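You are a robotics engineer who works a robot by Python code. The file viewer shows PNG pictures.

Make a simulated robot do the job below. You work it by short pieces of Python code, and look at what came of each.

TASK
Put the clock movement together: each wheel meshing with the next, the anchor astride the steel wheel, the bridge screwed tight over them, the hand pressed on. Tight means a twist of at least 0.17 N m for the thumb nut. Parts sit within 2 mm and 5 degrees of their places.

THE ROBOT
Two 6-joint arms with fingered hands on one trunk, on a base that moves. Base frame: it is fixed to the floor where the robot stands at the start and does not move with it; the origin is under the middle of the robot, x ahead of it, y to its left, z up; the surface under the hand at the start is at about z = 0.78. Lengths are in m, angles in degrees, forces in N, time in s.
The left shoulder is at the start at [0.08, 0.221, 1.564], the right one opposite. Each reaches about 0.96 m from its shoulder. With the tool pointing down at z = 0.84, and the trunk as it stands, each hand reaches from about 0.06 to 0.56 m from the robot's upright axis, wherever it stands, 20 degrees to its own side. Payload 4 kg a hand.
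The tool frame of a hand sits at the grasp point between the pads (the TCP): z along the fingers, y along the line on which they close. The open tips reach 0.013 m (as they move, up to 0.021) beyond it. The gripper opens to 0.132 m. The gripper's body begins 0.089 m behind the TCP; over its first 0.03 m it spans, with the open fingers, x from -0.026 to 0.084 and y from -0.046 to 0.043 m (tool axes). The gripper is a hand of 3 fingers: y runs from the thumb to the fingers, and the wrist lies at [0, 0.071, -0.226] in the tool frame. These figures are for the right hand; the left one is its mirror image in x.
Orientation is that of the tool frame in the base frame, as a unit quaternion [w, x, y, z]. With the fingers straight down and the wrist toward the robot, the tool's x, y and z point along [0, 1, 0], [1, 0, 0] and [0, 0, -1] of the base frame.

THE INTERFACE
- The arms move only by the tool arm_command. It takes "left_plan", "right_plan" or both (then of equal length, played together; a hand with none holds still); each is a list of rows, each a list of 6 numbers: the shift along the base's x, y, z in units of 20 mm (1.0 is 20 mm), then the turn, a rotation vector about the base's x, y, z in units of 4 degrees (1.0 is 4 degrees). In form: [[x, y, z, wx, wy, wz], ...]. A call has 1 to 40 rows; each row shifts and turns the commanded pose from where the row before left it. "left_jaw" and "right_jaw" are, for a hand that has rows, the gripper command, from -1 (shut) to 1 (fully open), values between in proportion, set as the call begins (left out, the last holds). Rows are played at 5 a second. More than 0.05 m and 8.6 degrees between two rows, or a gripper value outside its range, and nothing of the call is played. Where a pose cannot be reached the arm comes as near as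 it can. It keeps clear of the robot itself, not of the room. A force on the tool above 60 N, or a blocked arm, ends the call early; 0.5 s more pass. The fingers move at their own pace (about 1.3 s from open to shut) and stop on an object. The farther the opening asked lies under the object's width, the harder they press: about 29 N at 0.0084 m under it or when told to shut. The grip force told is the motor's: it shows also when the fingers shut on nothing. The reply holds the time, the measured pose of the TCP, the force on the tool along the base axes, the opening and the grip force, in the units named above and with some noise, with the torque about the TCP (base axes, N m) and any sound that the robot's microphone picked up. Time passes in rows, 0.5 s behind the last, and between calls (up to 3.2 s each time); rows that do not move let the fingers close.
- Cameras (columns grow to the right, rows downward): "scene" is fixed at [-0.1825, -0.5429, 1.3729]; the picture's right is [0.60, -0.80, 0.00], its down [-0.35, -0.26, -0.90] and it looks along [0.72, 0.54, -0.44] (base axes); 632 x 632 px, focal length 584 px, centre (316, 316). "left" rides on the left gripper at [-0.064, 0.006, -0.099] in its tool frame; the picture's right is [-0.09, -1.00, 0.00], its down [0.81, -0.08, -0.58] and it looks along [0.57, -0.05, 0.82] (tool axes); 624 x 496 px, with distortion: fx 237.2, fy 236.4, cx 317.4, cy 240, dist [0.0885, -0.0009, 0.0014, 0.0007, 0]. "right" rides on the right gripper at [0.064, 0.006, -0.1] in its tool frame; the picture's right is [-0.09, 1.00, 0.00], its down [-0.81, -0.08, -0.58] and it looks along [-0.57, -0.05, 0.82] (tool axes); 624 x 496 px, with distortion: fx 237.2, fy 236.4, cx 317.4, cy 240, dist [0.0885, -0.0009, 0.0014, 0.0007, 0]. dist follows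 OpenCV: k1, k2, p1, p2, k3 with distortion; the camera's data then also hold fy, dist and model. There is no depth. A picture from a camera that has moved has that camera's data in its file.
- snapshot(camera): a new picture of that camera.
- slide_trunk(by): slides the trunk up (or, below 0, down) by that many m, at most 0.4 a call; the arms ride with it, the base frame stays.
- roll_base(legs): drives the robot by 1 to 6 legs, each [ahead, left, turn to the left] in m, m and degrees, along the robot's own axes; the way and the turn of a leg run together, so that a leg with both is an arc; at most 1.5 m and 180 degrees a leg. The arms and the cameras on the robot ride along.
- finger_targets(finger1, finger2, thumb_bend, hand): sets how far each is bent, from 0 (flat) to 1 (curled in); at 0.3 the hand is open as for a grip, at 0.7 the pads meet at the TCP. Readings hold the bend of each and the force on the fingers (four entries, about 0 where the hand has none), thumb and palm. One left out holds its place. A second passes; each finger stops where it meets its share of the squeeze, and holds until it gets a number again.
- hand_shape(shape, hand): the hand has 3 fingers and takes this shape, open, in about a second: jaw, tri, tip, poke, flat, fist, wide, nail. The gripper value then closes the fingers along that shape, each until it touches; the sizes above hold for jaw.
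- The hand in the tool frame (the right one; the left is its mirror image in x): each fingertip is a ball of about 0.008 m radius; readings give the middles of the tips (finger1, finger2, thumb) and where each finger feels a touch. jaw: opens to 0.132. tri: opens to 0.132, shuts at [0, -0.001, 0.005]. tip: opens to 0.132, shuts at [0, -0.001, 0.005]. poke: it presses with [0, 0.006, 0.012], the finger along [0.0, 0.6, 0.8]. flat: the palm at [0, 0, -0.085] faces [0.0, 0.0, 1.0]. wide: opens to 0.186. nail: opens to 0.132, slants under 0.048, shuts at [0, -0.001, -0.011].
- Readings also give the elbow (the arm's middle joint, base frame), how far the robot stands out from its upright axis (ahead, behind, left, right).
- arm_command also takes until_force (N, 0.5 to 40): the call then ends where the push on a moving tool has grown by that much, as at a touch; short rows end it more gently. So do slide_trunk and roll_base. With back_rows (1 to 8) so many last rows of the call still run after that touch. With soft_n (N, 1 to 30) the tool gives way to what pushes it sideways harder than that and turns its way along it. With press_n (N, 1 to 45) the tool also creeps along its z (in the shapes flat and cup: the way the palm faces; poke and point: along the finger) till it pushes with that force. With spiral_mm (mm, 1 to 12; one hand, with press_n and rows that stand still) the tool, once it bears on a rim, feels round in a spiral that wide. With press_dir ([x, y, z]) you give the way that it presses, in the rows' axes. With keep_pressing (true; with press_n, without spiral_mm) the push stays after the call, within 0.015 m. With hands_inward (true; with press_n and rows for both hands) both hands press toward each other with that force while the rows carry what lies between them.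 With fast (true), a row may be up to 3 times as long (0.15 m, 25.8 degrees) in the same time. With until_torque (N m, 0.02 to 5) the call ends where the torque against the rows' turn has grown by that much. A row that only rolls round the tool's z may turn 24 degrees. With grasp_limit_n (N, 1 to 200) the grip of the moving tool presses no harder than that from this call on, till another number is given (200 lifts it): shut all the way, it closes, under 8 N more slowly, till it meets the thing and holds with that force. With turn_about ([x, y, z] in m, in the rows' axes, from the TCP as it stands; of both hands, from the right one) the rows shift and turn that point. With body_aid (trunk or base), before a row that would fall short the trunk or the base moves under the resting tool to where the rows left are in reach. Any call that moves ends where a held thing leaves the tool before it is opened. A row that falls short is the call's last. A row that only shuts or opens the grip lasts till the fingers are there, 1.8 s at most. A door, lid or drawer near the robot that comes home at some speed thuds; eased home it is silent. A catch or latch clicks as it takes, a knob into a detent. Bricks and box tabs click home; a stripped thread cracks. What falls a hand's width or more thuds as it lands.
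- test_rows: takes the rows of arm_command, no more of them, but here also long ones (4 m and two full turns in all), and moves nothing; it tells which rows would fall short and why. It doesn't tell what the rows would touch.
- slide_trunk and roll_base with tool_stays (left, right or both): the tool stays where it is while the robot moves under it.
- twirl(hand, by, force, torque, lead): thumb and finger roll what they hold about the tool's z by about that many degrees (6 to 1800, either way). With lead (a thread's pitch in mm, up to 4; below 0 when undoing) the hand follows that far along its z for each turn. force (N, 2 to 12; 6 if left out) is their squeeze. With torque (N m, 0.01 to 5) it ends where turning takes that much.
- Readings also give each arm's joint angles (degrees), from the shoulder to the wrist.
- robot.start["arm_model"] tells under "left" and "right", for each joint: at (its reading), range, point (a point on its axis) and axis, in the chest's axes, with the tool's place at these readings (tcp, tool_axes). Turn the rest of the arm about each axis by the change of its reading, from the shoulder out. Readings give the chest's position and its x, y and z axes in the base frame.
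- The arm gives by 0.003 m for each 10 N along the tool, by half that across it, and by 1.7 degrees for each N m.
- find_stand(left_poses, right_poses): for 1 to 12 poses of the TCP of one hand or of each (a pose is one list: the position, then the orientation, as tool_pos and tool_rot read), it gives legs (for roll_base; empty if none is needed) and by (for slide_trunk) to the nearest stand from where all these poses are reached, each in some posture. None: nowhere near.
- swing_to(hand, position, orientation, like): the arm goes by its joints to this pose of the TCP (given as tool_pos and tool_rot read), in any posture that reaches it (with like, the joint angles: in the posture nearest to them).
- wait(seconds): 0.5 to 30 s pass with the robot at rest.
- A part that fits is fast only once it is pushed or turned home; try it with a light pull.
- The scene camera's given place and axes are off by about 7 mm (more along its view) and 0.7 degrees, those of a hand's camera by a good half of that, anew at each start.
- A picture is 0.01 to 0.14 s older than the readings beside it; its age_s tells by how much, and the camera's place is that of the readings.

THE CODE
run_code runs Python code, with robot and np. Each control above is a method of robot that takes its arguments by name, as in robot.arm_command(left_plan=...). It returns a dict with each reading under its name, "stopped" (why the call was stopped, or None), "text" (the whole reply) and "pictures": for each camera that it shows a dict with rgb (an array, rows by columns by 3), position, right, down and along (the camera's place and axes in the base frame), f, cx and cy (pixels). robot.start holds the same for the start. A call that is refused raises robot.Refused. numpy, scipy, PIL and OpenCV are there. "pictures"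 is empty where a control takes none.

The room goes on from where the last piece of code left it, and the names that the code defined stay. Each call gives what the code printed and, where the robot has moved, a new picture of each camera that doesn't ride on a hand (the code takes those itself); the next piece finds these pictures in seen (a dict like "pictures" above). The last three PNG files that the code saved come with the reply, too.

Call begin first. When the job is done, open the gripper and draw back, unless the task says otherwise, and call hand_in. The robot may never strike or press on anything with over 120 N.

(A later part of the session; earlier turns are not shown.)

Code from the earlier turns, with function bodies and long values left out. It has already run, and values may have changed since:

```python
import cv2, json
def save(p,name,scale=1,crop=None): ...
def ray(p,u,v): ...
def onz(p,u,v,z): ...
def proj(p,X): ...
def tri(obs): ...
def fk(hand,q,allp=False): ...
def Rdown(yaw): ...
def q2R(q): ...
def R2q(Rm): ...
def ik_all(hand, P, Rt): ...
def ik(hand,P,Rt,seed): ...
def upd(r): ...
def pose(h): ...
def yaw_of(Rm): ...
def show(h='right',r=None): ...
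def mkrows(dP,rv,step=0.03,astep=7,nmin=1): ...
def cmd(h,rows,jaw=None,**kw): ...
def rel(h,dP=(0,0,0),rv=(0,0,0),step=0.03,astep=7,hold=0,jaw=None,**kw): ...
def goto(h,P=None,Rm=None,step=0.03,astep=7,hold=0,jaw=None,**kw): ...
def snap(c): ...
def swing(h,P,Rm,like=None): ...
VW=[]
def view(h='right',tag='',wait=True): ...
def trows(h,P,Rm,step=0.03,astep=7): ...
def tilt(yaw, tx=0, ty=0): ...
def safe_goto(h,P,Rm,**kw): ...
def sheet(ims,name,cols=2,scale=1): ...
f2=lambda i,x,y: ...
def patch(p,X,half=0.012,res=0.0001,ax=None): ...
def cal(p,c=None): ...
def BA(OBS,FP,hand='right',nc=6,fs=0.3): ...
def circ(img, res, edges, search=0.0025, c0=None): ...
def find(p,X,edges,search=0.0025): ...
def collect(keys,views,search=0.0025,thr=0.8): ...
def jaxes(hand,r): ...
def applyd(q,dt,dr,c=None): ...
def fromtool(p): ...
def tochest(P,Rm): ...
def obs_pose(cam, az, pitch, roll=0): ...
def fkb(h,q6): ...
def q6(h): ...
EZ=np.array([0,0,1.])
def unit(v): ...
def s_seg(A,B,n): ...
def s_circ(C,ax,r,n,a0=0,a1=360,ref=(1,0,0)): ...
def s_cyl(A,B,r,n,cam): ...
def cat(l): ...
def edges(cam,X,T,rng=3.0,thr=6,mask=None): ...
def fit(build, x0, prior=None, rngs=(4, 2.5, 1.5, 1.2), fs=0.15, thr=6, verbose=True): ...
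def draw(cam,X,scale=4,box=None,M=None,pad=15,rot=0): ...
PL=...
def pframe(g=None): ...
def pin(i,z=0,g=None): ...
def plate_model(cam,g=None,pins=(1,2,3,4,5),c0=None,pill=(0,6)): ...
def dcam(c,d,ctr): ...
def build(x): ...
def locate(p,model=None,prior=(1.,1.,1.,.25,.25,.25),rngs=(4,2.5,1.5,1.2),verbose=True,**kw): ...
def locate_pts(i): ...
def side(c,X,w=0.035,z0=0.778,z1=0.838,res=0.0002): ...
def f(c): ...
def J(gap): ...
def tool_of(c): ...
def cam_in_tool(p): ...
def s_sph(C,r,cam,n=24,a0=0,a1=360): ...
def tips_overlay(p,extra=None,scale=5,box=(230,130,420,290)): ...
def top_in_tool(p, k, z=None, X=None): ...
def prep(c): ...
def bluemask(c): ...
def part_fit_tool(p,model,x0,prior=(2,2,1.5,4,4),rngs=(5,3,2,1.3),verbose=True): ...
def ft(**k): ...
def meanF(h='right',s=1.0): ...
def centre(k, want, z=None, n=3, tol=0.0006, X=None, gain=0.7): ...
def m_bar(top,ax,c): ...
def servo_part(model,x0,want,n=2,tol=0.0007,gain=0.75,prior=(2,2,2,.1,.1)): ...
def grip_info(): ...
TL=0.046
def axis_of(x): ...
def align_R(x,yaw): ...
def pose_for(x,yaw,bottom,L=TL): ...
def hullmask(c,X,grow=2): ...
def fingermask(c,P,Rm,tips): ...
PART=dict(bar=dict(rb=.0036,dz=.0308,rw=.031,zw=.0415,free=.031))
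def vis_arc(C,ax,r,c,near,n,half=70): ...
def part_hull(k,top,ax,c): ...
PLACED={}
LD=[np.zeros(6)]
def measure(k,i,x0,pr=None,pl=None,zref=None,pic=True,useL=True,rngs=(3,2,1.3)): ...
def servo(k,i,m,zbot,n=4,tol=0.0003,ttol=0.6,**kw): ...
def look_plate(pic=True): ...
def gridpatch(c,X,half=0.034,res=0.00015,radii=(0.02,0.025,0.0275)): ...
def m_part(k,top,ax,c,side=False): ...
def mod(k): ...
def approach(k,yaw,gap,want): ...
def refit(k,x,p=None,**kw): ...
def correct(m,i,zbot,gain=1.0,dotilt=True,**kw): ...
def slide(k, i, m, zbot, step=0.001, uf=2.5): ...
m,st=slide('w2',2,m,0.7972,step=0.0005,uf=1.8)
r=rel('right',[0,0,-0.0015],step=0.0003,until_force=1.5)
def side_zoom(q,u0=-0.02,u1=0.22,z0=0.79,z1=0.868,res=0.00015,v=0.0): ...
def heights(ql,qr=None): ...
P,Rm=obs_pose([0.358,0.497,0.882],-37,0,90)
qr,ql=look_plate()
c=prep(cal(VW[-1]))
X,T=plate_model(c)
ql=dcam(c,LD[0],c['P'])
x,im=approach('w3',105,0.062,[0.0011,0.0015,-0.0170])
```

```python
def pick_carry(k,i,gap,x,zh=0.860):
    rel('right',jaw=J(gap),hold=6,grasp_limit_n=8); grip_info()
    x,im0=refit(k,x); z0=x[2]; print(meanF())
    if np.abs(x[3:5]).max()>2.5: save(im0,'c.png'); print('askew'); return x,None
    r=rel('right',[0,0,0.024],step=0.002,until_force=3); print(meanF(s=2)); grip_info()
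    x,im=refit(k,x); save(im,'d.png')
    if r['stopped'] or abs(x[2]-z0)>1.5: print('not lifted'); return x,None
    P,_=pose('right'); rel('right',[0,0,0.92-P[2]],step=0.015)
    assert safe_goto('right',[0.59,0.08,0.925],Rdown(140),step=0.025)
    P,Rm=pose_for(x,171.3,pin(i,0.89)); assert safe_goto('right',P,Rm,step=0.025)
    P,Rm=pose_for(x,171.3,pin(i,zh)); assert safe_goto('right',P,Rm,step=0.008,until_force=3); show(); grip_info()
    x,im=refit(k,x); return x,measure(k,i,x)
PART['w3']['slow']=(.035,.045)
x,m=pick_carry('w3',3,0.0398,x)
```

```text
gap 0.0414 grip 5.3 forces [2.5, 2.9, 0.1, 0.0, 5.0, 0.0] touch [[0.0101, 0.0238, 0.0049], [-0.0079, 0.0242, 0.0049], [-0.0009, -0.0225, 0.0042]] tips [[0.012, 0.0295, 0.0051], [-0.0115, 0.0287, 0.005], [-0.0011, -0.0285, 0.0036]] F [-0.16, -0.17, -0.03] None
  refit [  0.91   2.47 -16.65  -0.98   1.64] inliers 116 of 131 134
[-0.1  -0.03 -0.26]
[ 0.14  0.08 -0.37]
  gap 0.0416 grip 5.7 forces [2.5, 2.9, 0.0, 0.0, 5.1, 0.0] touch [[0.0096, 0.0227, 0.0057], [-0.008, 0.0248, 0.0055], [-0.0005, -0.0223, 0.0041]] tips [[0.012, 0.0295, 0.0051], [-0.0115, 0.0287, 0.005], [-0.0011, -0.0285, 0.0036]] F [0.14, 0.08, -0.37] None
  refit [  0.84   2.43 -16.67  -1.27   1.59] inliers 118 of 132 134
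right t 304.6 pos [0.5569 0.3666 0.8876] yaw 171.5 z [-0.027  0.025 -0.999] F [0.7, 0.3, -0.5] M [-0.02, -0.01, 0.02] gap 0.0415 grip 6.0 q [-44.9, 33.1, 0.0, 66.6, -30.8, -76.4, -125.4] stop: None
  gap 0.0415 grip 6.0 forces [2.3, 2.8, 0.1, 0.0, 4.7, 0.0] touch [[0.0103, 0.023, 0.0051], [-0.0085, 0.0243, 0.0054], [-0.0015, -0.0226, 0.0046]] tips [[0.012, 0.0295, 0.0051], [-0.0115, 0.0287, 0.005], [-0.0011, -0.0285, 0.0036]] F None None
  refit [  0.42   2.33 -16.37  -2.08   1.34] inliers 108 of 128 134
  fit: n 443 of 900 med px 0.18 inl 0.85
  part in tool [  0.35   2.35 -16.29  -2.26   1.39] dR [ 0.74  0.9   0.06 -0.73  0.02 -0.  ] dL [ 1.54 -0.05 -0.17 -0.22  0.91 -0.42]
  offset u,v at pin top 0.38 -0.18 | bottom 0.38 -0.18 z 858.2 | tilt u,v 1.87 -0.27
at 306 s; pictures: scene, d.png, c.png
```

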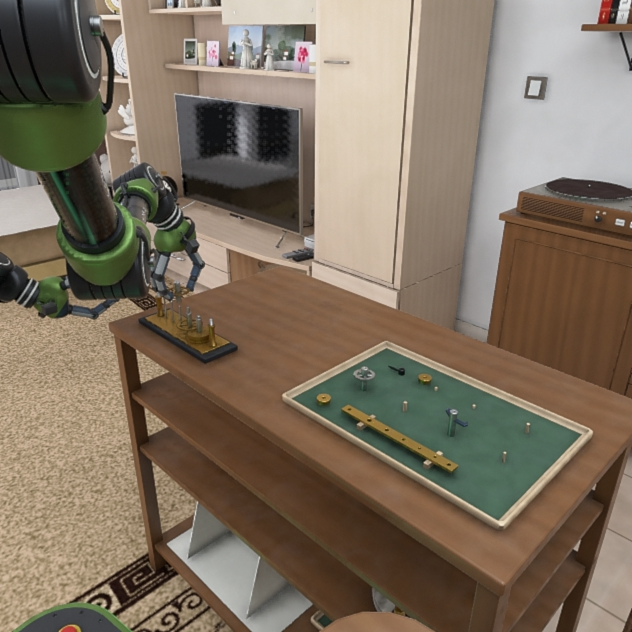

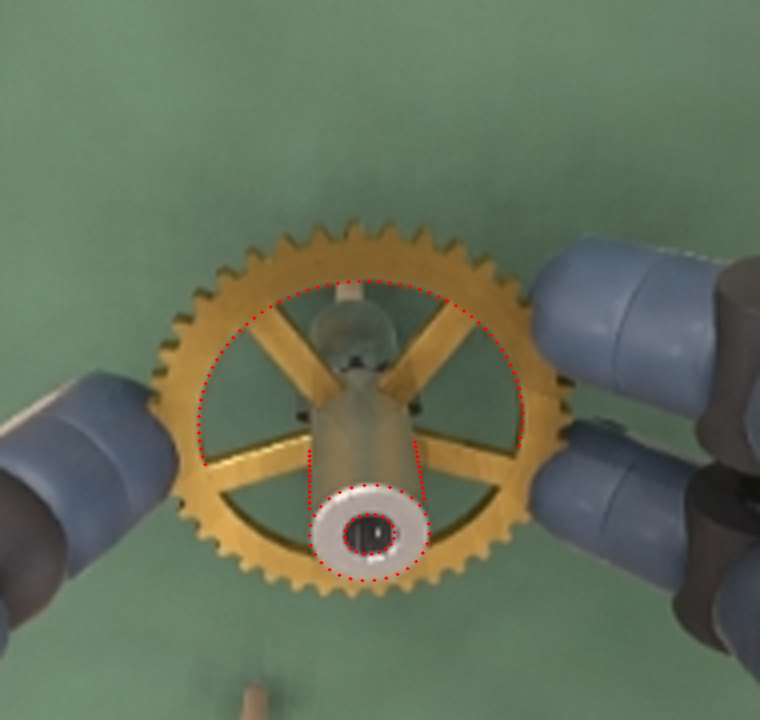

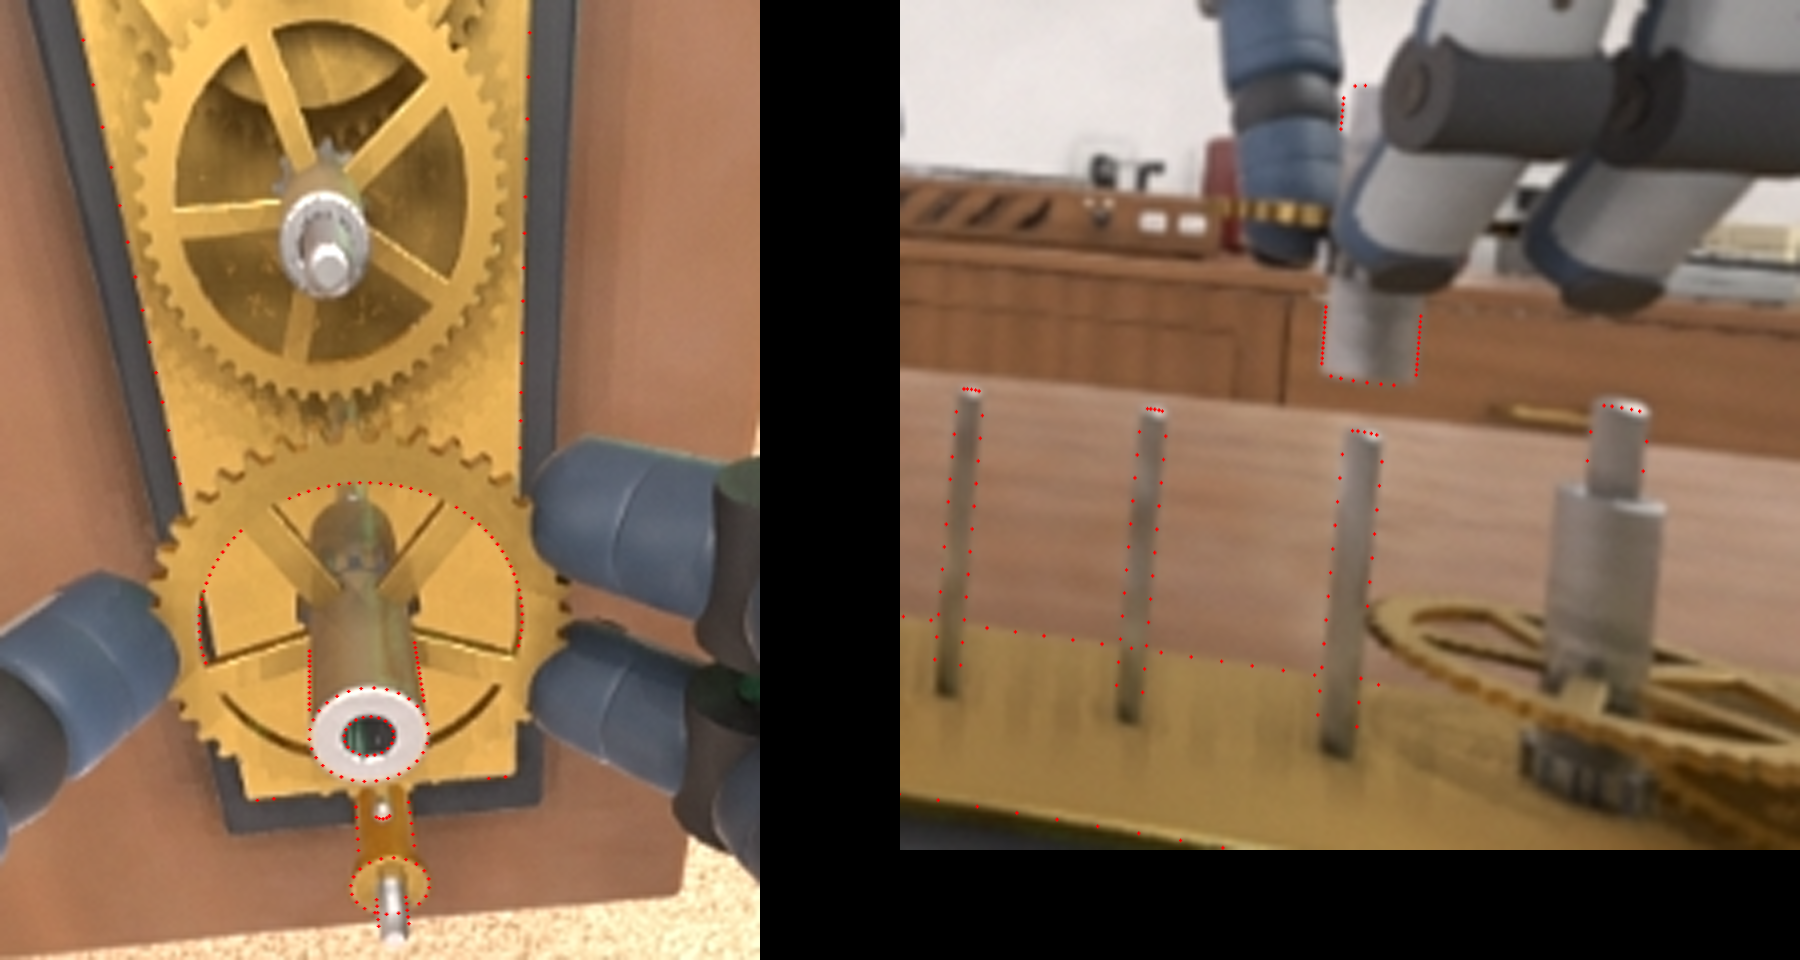

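```python
TILT0=[None]
def measure(k,i,x0,pr=None,pl=None,zref=None,pic=True,useL=True,rngs=(3,2,1.3),tp=0.15):
    if pr is None: pr=view(); pl=view('left',wait=False)
    cr=prep(cal(pr)); cl=prep(cal(pl)); P,Rm=tool_of(cr); tips=pr['r']['right_fingertips']
    x0=np.array(x0,float)
    top=P+Rm@np.array(x0[:3])*1e-3; ax=Rm@axis_of(x0)
    for c in (cr,cl):
        fm=fingermask(c,P,Rm,tips)
        if k!='anc' or c is cl: fm|=bluemask(c)
        m=fm|part_hull(k,top,ax,c); c['pm']=m.copy()
        for kk,j in PLACED.items(): m=m|part_hull(kk,pin(j,0.797+TL),EZ,c)
        c['mask']=m; c['fm']=fm
    XR,TR=plate_model(cr); XL,TLl=plate_model(cl)
    XE,TE=cat([s_circ(pin(j,0.8425),EZ,0.006,24) for kk,j in PLACED.items()])
    xr,sr,_=fit(lambda x:[(dcam(cr,x,P),XR,TR),(dict(dcam(cr,x,P),mask=cr['pm']),XE,TE)],np.zeros(6),(.5,.5,.5,.03,.03,.03),verbose=False)
    xl,sl,_=fit(lambda x:[(dcam(cl,x,cl['P']),XL,TLl)],LD[0],(.3,.3,.3,.05,.05,.05),verbose=False)
    def unpack(x):
        qr=dcam(cr,x[5:11],P); ql=dcam(cl,x[11:17],cl['P']); P2,R2=tool_of(qr)
        return qr,ql,P2+R2@x[:3]*1e-3,R2@axis_of(x)
    def b(x):
        qr,ql,top,ax=unpack(x); a=dict(qr,mask=cr['fm']); l=dict(ql,mask=cl['fm'])
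        return [(qr,XR,TR),(ql,XL,TLl),(a,*m_part(k,top,ax,a)),(l,*m_part(k,top,ax,l,True)),(dict(qr,mask=cr['pm']),XE,TE)]
    x,sd,M=fit(b,np.r_[x0[:5],xr,xl],[2,2,2,tp,3]+[.5,.5,.5,.03,.03,.03]*2,rngs)
    qr,ql,top,ax=unpack(x)
    zr=(PL['zp2' if i==2 else 'zp']*1e-3) if zref is None else zref
    bot=top-ax*TL; at=top-ax*(top[2]-min(max(zr,bot[2]),top[2]))/ax[2]; O,U,V=pframe()
    e=at-pin(i,at[2]); eb=bot-pin(i,bot[2])
    print('  part in tool',x[:5].round(2),'dR',x[5:11].round(2),'dL',x[11:17].round(2))
    print('  offset u,v at pin top %.2f %.2f | bottom %.2f %.2f z %.1f | tilt u,v %.2f %.2f'%(e@U*1e3,e@V*1e3,eb@U*1e3,eb@V*1e3,bot[2]*1e3,np.degrees(ax@U),np.degrees(ax@V)))
    if pic:
        B=b(x); vis=lambda j:B[j][1][M[j][2]]; ul=proj(ql,pin(i,0.85))
        a=draw(qr,np.r_[vis(0),vis(2),vis(4)],4,(230,60,420,300)); box=(int(np.clip(ul[0]-85,0,624-170)),int(np.clip(ul[1]-90,0,496-180)))
        l=draw(ql,np.r_[vis(1),vis(3)],5,box+(box[0]+170,box[1]+180),rot=-1)
        sheet([a,l],'c.png')
    return dict(x=x[:5],e=e,bot=bot,top=top,ax=ax,qr=qr,ql=ql,pr=pr,pl=pl)
m=measure('w3',3,[0.84,2.43,-16.67,-1.27,1.59],m['pr'],m['pl'])
m=servo('w3',3,m,0.8515,n=4,tol=0.00035,ttol=1.5)
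if np.linalg.norm(m['e'][:2])<0.0006:
    r=rel('right',[0,0,-0.010],step=0.001,until_force=2); show(); print(meanF()); x,_=refit('w3',m['x']); m=measure('w3',3,x)
```

```text
fit: n 483 of 948 med px 0.19 inl 0.78
  part in tool [  0.54   2.41 -16.47  -0.86   1.59] dR [ 0.82 -0.61  0.24 -0.15  0.13  0.1 ] dL [ 1.31 -0.02 -0.13 -0.22  0.83 -0.43]
  offset u,v at pin top 0.11 -0.48 | bottom 0.11 -0.48 z 858.6 | tilt u,v -0.09 -0.28
  fit: n 485 of 948 med px 0.21 inl 0.77
  part in tool [  0.62   2.44 -16.58  -0.83   1.86] dR [ 0.87 -0.79 -0.91 -0.    0.24  0.02] dL [ 1.4  -0.05 -0.09 -0.21  0.89 -0.42]
  offset u,v at pin top 0.88 -0.11 | bottom 0.88 -0.11 z 851.7 | tilt u,v -0.26 -0.03
  fit: n 488 of 948 med px 0.20 inl 0.77
  part in tool [  0.45   2.39 -16.36  -1.48   2.19] dR [-0.    1.44  1.25 -0.3   0.22  0.06] dL [ 1.44 -0.19 -0.05 -0.18  0.93 -0.42]
  offset u,v at pin top -0.30 -0.13 | bottom -0.30 -0.13 z 851.8 | tilt u,v 0.58 0.30
right t 310.2 pos [0.5556 0.3655 0.8701] yaw 171.5 z [-0.027  0.025 -0.999] F [0.1, -0.3, 0.4] M [-0.01, -0.02, -0.01] gap 0.0415 grip 5.7 q [-44.9, 32.8, 0.0, 64.3, -31.2, -74.0, -123.9] stop: None
[ 0.72  0.15 -0.53]
  refit [  1.01   2.45 -16.86  -0.62   2.  ] inliers 101 of 124 134
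  fit: n 487 of 948 med px 0.19 inl 0.80
  part in tool [  0.68   2.45 -16.29  -0.63   1.92] dR [ 0.25  0.72 -0.46 -0.02  0.16  0.07] dL [ 1.54 -0.18  0.14 -0.1   1.   -0.43]
  offset u,v at pin top -0.33 0.18 | bottom -0.27 0.18 z 840.9 | tilt u,v -0.40 0.04
at 312 s; pictures: scene, c.png
```

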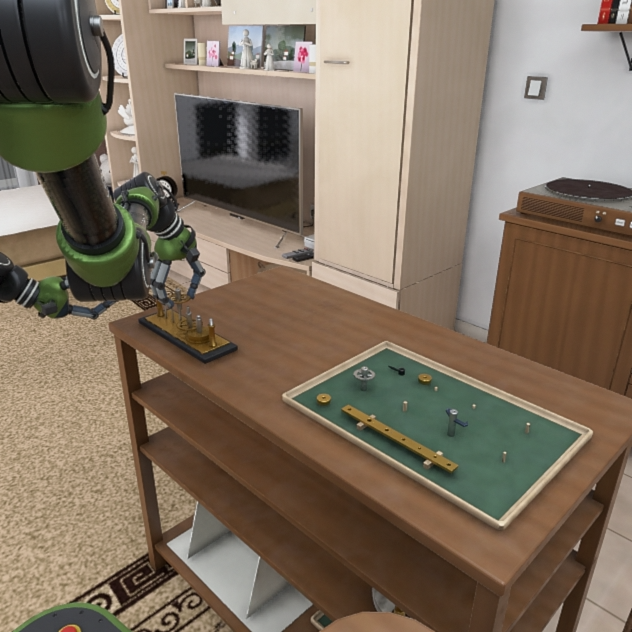

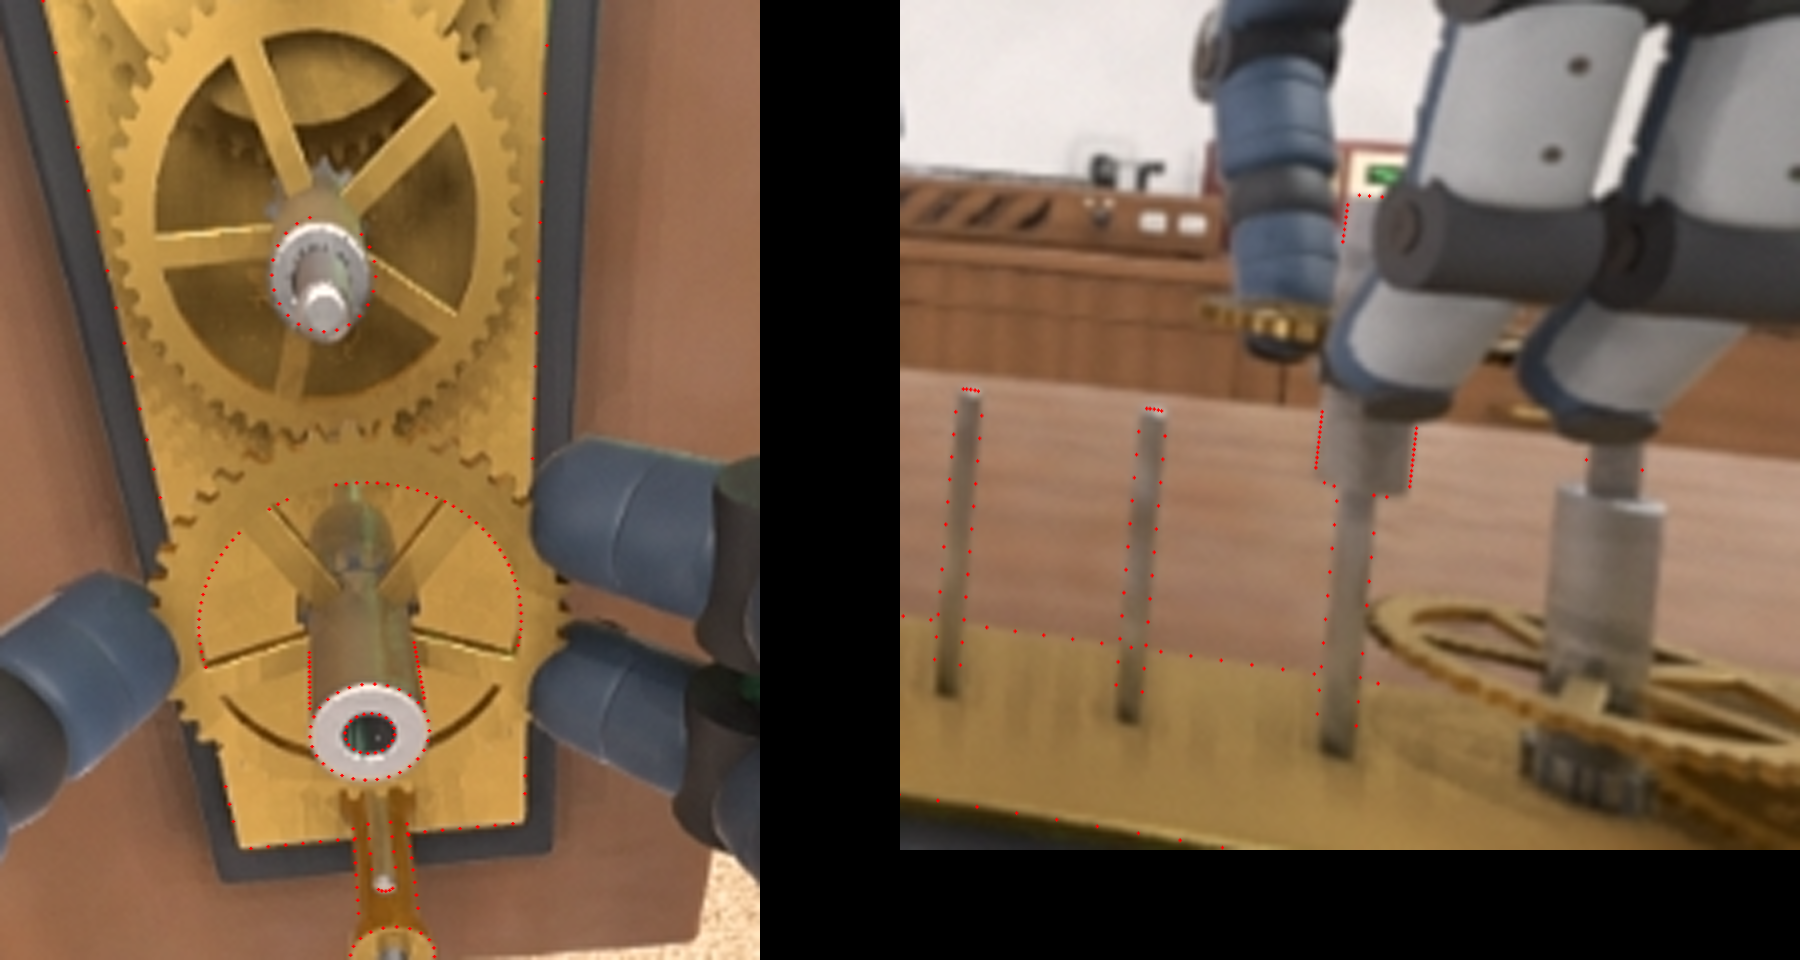

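```python
for z,stp,uf in ((0.820,0.0015,2.5),(0.805,0.0007,2),(0.7968,0.0005,1.8)):
    m,st=slide('w3',3,m,z,step=stp,uf=uf)
    if st: break
grip_info()
```

```text
stop: None F [ 0.47  0.45 -0.12] P [0.5566 0.3652 0.8497]
  refit [  0.41   2.28 -16.78  -1.55   1.72] inliers 93 of 118 134
  fit: n 477 of 948 med px 0.19 inl 0.76
  part in tool [  0.28   2.34 -16.48  -1.34   1.68] dR [ 1.67 -0.46 -0.75  0.08 -0.02 -0.01] dL [ 1.84 -0.36  0.02 -0.12  1.05 -0.44]
  offset u,v at pin top -0.44 0.50 | bottom -0.53 0.51 z 819.7 | tilt u,v 0.19 -0.02
 stop: None F [ 0.09  0.47 -0.45] P [0.5559 0.3645 0.8352]
  refit [  0.25   2.31 -16.64  -1.66   1.8 ] inliers 95 of 130 134
  fit: n 475 of 948 med px 0.17 inl 0.76
  part in tool [  0.19   2.35 -16.5   -1.53   1.92] dR [ 0.66 -0.81 -0.66  0.02 -0.03 -0.05] dL [ 1.03 -0.01  0.08 -0.23  0.91 -0.44]
  offset u,v at pin top -1.00 0.13 | bottom -1.29 -0.06 z 804.9 | tilt u,v 0.38 0.24
 stop: stopped in row 17 (right hand): the force on the tool changed by as much as was asked; the commanded pose now lies on the row's line, as far along as the tool got F [ 0.62 -0.27 -0.26] P [0.5575 0.3663 0.8278]
  refit [  0.54   2.02 -16.82  -1.91   1.57] inliers 100 of 130 134
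  fit: n 468 of 948 med px 0.18 inl 0.78
  part in tool [  0.62   2.01 -16.82  -1.51   1.67] dR [ 1.03 -0.17  0.46  0.14 -0.13 -0.04] dL [ 1.22 -0.08 -0.06 -0.26  0.94 -0.42]
  offset u,v at pin top -0.39 0.41 | bottom -0.62 0.33 z 797.6 | tilt u,v 0.27 0.10
  gap 0.0415 grip 5.7 forces [2.5, 2.9, 0.0, 0.1, 5.2, 0.1] touch [[0.0098, 0.0222, 0.0049], [-0.0088, 0.0234, 0.0051], [-0.0013, -0.0227, 0.0044]] tips [[0.0119, 0.0281, 0.0055], [-0.0115, 0.0287, 0.005], [0.0004, -0.0288, 0.005]] F [0.04, 0.12, 0.15] None
at 331 s; pictures: scene, c.png
```

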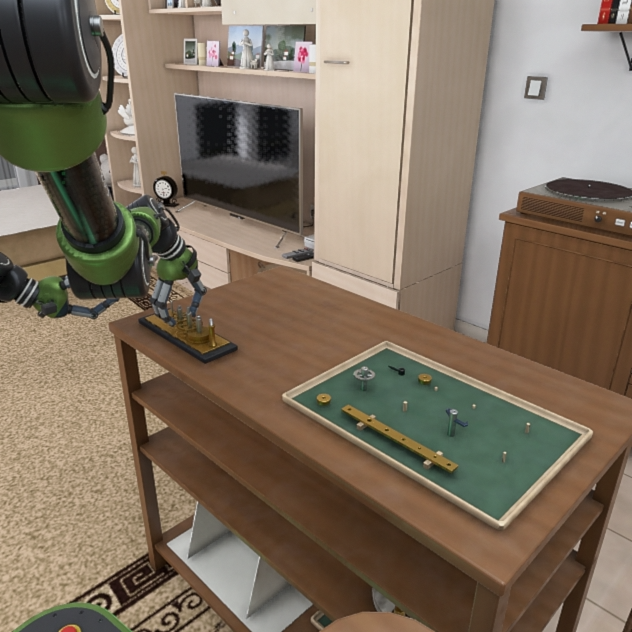

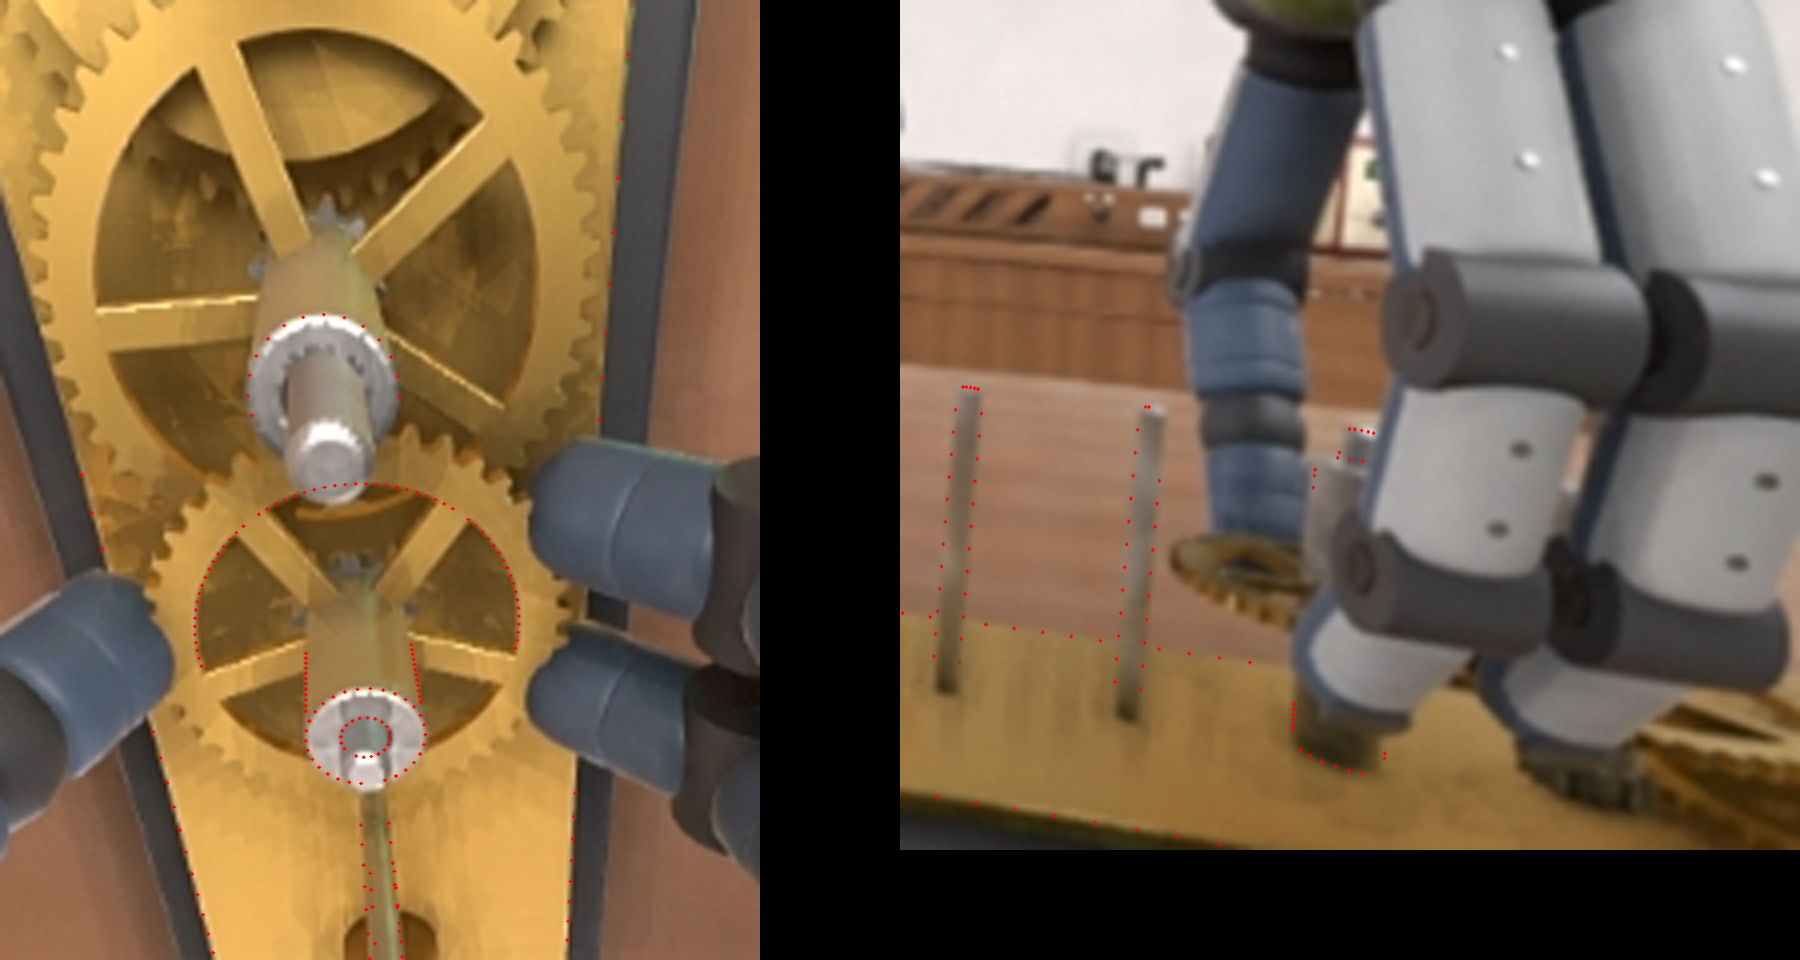

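```python
rel('right',jaw=J(0.060),hold=3); grip_info()
rel('right',[0,0,0.06],step=0.012); PLACED['w3']=3
qr,ql=look_plate(); heights(ql,qr); save(side_zoom(ql),'d.png')
safe_goto('right',[0.59,0.10,0.91],Rdown(140),step=0.035)
safe_goto('right',[0.598,-0.07,0.885],Rdown(125),step=0.035)
x,im=approach('esc',125,0.052,[0.0011,0.0017,-0.0101]); save(im,'c.png')
```

```text
gap 0.0599 grip 0.0 forces [0.0, 0.0, 0.0, 0.0, 0.1, 0.0] touch None tips [[0.0124, 0.0378, 0.0052], [-0.0126, 0.0368, 0.0056], [-0.0004, -0.0388, 0.0038]] F [0.06, 0.11, 0.06] None
  fit: n 173 of 349 med px 0.14 inl 0.92
right [ 0.16 -0.24 -0.23  0.05  0.06 -0.08] apparent plate shift [-0.21 -0.35]
  fit: n 167 of 349 med px 0.21 inl 0.74
left [ 1.6   0.33  0.11 -0.39  1.16 -0.53] apparent plate shift [ 1.31 -1.57]
bar tube top 845.03 +- 0.87
w2 tube top 843.32 +- 0.14
w3 tube top 843.73 +- 0.12
[ 0.6001 -0.0773  0.8298] [-0.0007 -0.0019  0.0212] [ 4.1829 11.9815] 0.8854166666666666
right t 342.8 pos [ 0.6032 -0.0777  0.8284] yaw 125.0 z [-0.002  0.006 -1.   ] F [-0.2, 1.2, -0.5] M [-0.01, 0.02, -0.01] gap 0.0523 grip 0.1 q [-2.2, 15.7, 0.0, 84.5, -34.1, -77.9, -122.5] stop: None
  fit: n 122 of 134 med px 0.11 inl 0.89
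  top in tool [ 1.46  1.63 -1.85] tilt [0.06 0.  ] sd [0.11 0.03 0.22 0.22 0.15]
   P [ 0.6029 -0.0773  0.8285] world top [ 0.6008 -0.0768  0.8304]
  fit: n 125 of 134 med px 0.10 inl 0.85
  top in tool [  1.49   1.37 -10.38] tilt [ 0.05 -0.02] sd [0.1  0.03 0.17 0.2  0.15]
   P [ 0.6027 -0.078   0.8201] world top [ 0.6007 -0.0778  0.8305]
at 345 s; pictures: scene, d.png, c.png
```

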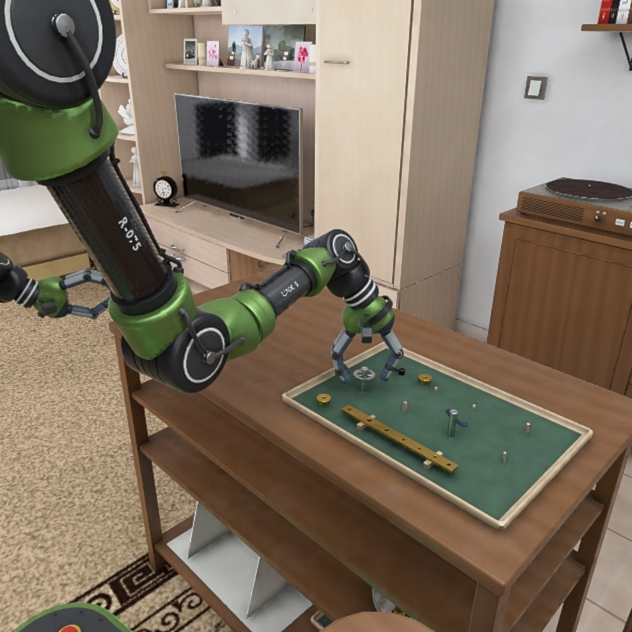

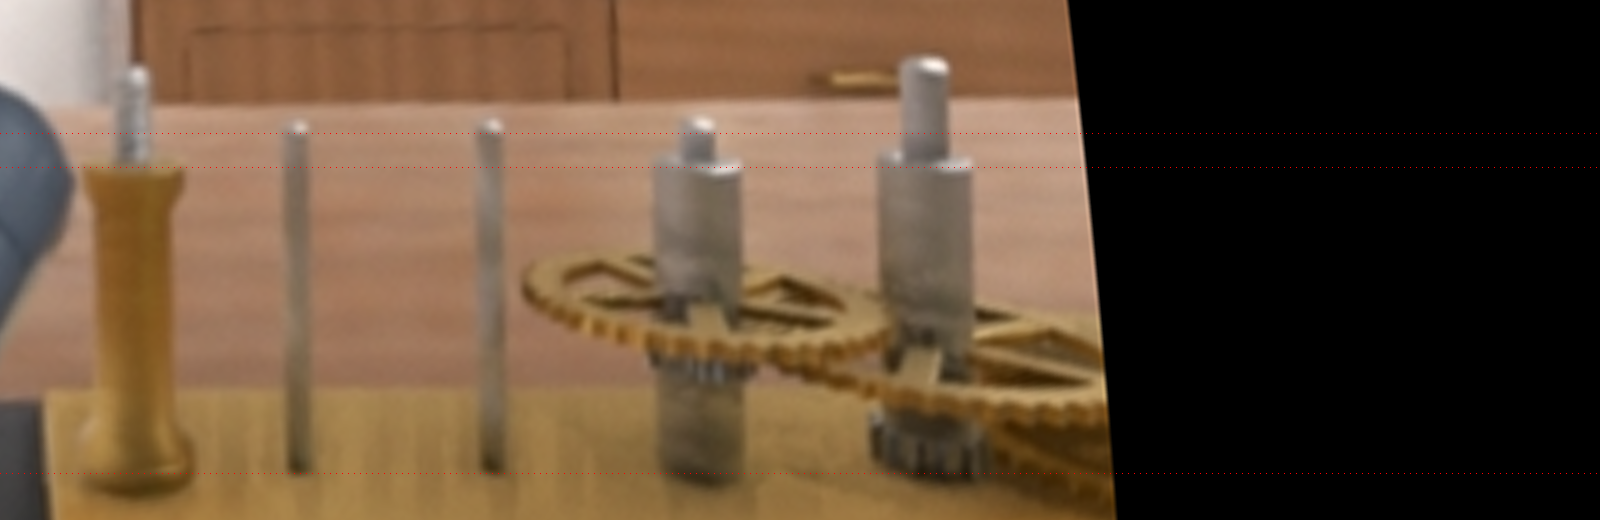

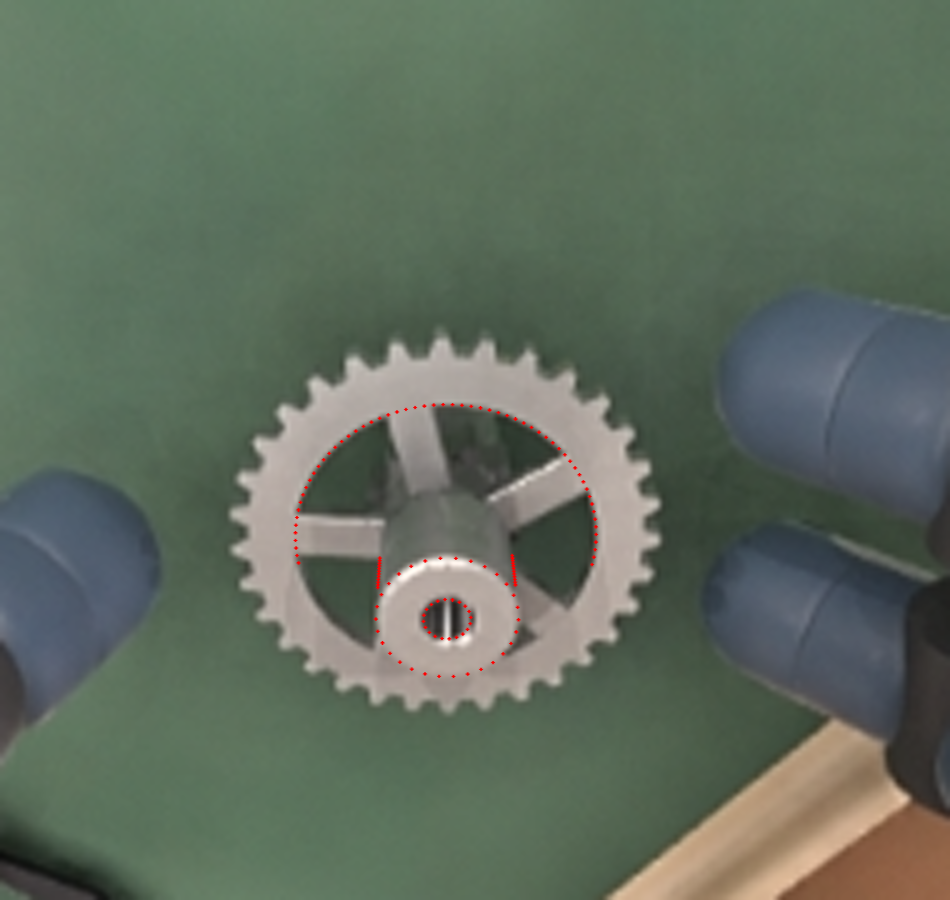

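```python
def pick_carry(k,i,gap,x,zh=0.860,yaw=171.3):
    rel('right',jaw=J(gap),hold=6,grasp_limit_n=8); grip_info()
    x,im0=refit(k,x); z0=x[2]; print(meanF())
    if np.abs(x[3:5]).max()>2.5: save(im0,'c.png'); print('askew'); return x,None
    r=rel('right',[0,0,0.024],step=0.002,until_force=3); print(meanF(s=2)); grip_info()
    x,im=refit(k,x); save(im,'d.png')
    if r['stopped'] or abs(x[2]-z0)>1.5: print('not lifted'); return x,None
    P,_=pose('right'); rel('right',[0,0,0.925-P[2]],step=0.015)
    assert safe_goto('right',[0.59,0.08,0.93],Rdown(140),step=0.025)
    P,Rm=pose_for(x,yaw,pin(i,0.885)); assert safe_goto('right',P,Rm,step=0.025)
    P,Rm=pose_for(x,yaw,pin(i,zh)); assert safe_goto('right',P,Rm,step=0.008,until_force=3); show(); grip_info()
    x2,im=refit(k,x); return x,measure(k,i,x)
PART['esc']['slow']=(.029,.045)
x,m=pick_carry('esc',4,0.0294,x,yaw=160)
```

```text
gap 0.0279 grip 1.0 forces [0.0, 0.1, 0.0, 0.0, 0.1, 0.0] touch None tips [[0.0121, 0.0211, 0.005], [-0.0119, 0.0209, 0.0056], [-0.0001, -0.0231, 0.0045]] F [0.06, 0.02, -0.06] None
code24:12: RuntimeWarning: invalid value encountered in sqrt
  return np.r_[X+r*(k*w+np.sqrt(1-k*k)*s),X+r*(k*w-np.sqrt(1-k*k)*s)],np.r_[T,-T]
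  refit [  1.66   2.2  -16.02   0.61  -0.12] inliers 102 of 124 134
[ 0.   -0.23 -0.33]
[ 0.13  0.06 -0.26]
  gap 0.0284 grip 0.9 forces [0.1, 0.1, 0.0, 0.0, 0.2, 0.1] touch None tips [[0.0122, 0.0212, 0.0053], [-0.012, 0.0223, 0.0048], [-0.0001, -0.0231, 0.0045]] F [0.13, 0.06, -0.26] None
  refit [  1.82   2.16 -15.84   1.14  -0.48] inliers 107 of 121 134
right t 363.5 pos [0.5622 0.3968 0.8895] yaw 160.1 z [-0.    -0.027 -1.   ] F [0.0, 0.1, 0.2] M [0.0, 0.0, -0.03] gap 0.0284 grip 0.3 q [-48.4, 41.9, 0.0, 51.0, -38.9, -79.8, -110.0] stop: None
  gap 0.0284 grip 0.3 forces [0.2, 0.1, 0.0, 0.0, 0.1, 0.0] touch None tips [[0.0122, 0.0212, 0.0053], [-0.012, 0.0223, 0.0048], [-0.0001, -0.0231, 0.0045]] F None None
  refit [  1.87   2.19 -15.76   1.4   -0.5 ] inliers 102 of 127 134
  fit: n 414 of 972 med px 0.19 inl 0.76
  part in tool [  2.04   2.28 -15.9    2.53  -0.  ] dR [ 1.56  0.29 -0.92 -0.    0.02  0.02] dL [ 1.42 -0.01  0.21 -0.27  1.07 -0.47]
  offset u,v at pin top -0.05 -0.76 | bottom -0.05 -0.76 z 859.5 | tilt u,v -0.98 0.71
at 365 s; pictures: scene, d.png, c.png
```

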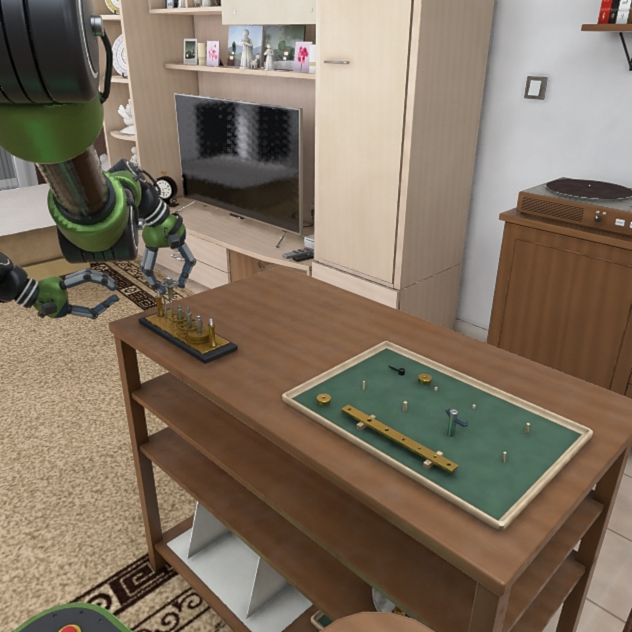

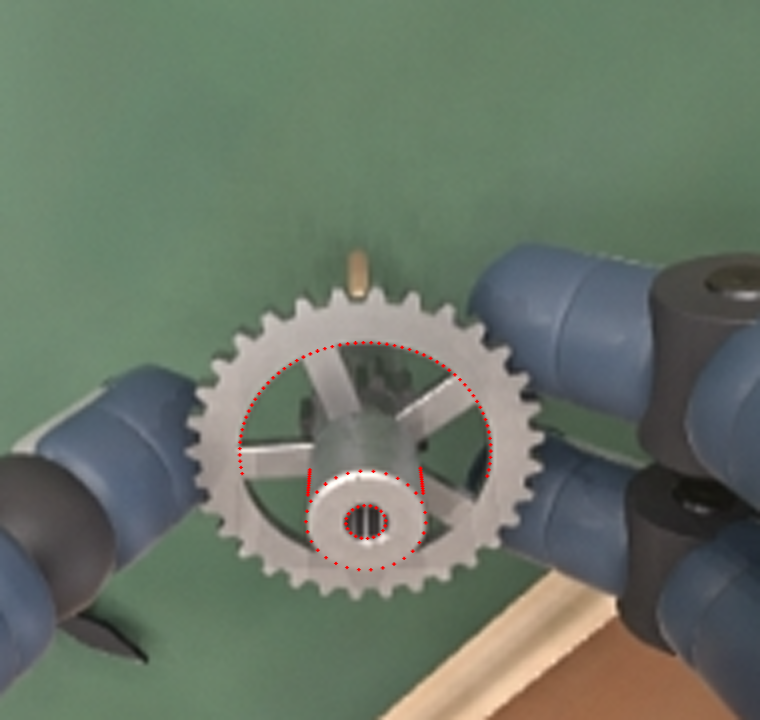

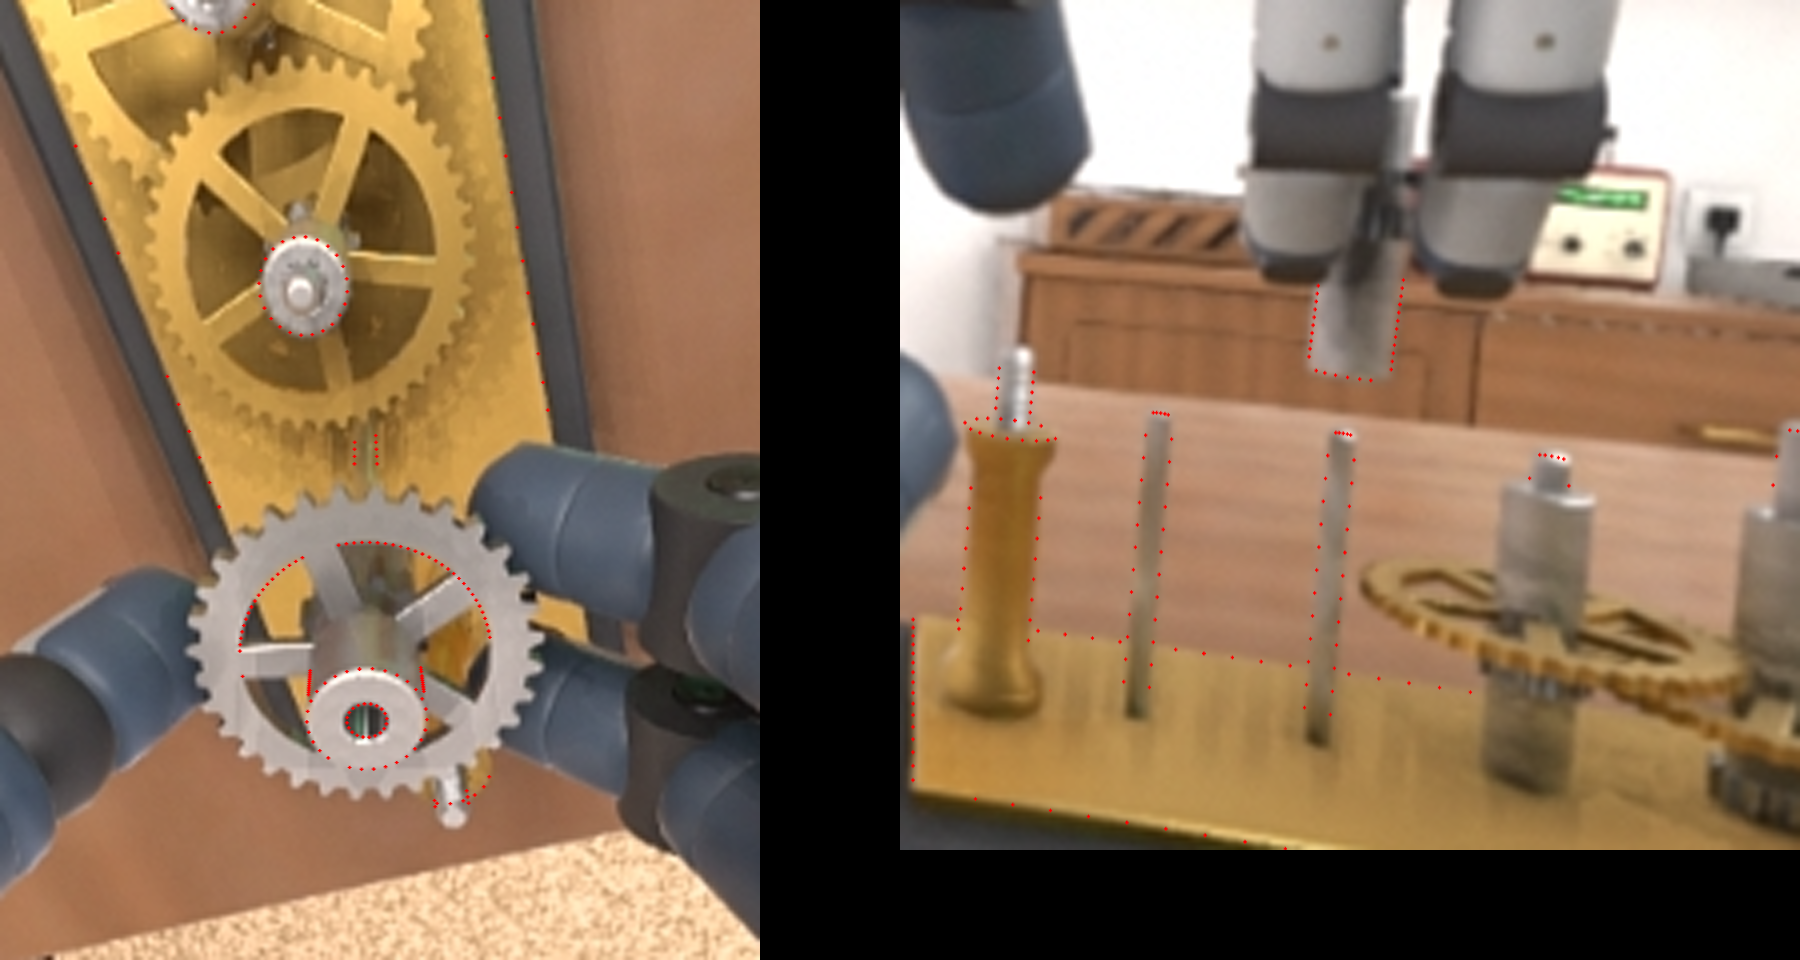

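```python
m=servo('esc',4,m,0.8515,n=5,tol=0.0003,ttol=2.0)
if np.linalg.norm(m['e'][:2])<0.0005:
    r=rel('right',[0,0,-0.005],step=0.0007,until_force=2); show(); x,_=refit('esc',m['x']); m=measure('esc',4,x)
```

```text
fit: n 410 of 972 med px 0.18 inl 0.78
  part in tool [  2.14   2.3  -16.06   2.72  -0.05] dR [ 0.94 -0.89  0.99  0.41 -0.01  0.  ] dL [ 1.34  0.1   0.01 -0.3   0.99 -0.44]
  offset u,v at pin top 0.06 -0.77 | bottom 0.06 -0.77 z 851.5 | tilt u,v -1.50 0.62
  fit: n 412 of 972 med px 0.19 inl 0.78
  part in tool [  2.14   2.26 -16.07   2.61  -0.14] dR [ 0.8  -0.35  0.46 -0.   -0.01 -0.02] dL [ 1.32  0.09  0.19 -0.29  1.05 -0.43]
  offset u,v at pin top 0.59 0.34 | bottom 0.59 0.34 z 852.6 | tilt u,v 0.00 0.21
  fit: n 412 of 972 med px 0.18 inl 0.79
  part in tool [  2.09   2.22 -15.98   2.61  -0.24] dR [-0.38 -0.4   1.18  0.01 -0.01  0.06] dL [ 1.42  0.07 -0.06 -0.35  1.   -0.46]
  offset u,v at pin top 0.30 -0.32 | bottom 0.30 -0.32 z 850.8 | tilt u,v 0.02 0.09
  fit: n 414 of 972 med px 0.17 inl 0.79
  part in tool [  2.1    2.27 -16.01   2.58  -0.07] dR [-0.26 -0.39  1.2   0.    0.11  0.11] dL [ 1.39  0.21  0.04 -0.4   1.08 -0.47]
  offset u,v at pin top -0.32 -0.10 | bottom -0.32 -0.10 z 850.9 | tilt u,v 0.12 0.11
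  fit: n 417 of 972 med px 0.19 inl 0.79
  part in tool [  1.99   2.27 -15.83   2.44   0.  ] dR [-0.49  0.26  0.47 -0.    0.18  0.08] dL [ 1.37  0.11  0.17 -0.35  1.1  -0.45]
  offset u,v at pin top -0.05 -0.20 | bottom -0.05 -0.20 z 851.3 | tilt u,v 0.19 0.13
right t 371.8 pos [0.5603 0.3967 0.8762] yaw 160.2 z [-0.009 -0.043 -0.999] F [0.4, -0.9, -0.2] M [0.04, 0.02, -0.03] gap 0.0284 grip 0.5 q [-48.5, 43.1, 0.0, 46.7, -39.4, -78.2, -108.6] stop: None
  refit [  2.05   2.24 -15.66   2.64  -0.33] inliers 105 of 127 134
  fit: n 418 of 972 med px 0.19 inl 0.79
  part in tool [  2.15   2.27 -15.8    3.21  -0.14] dR [-0.14 -1.22  0.11 -0.    0.03  0.01] dL [ 1.33 -0.    0.11 -0.31  1.07 -0.43]
  offset u,v at pin top -0.11 0.05 | bottom -0.08 0.04 z 846.8 | tilt u,v -0.66 0.27
at 373 s; pictures: scene, c.png
```

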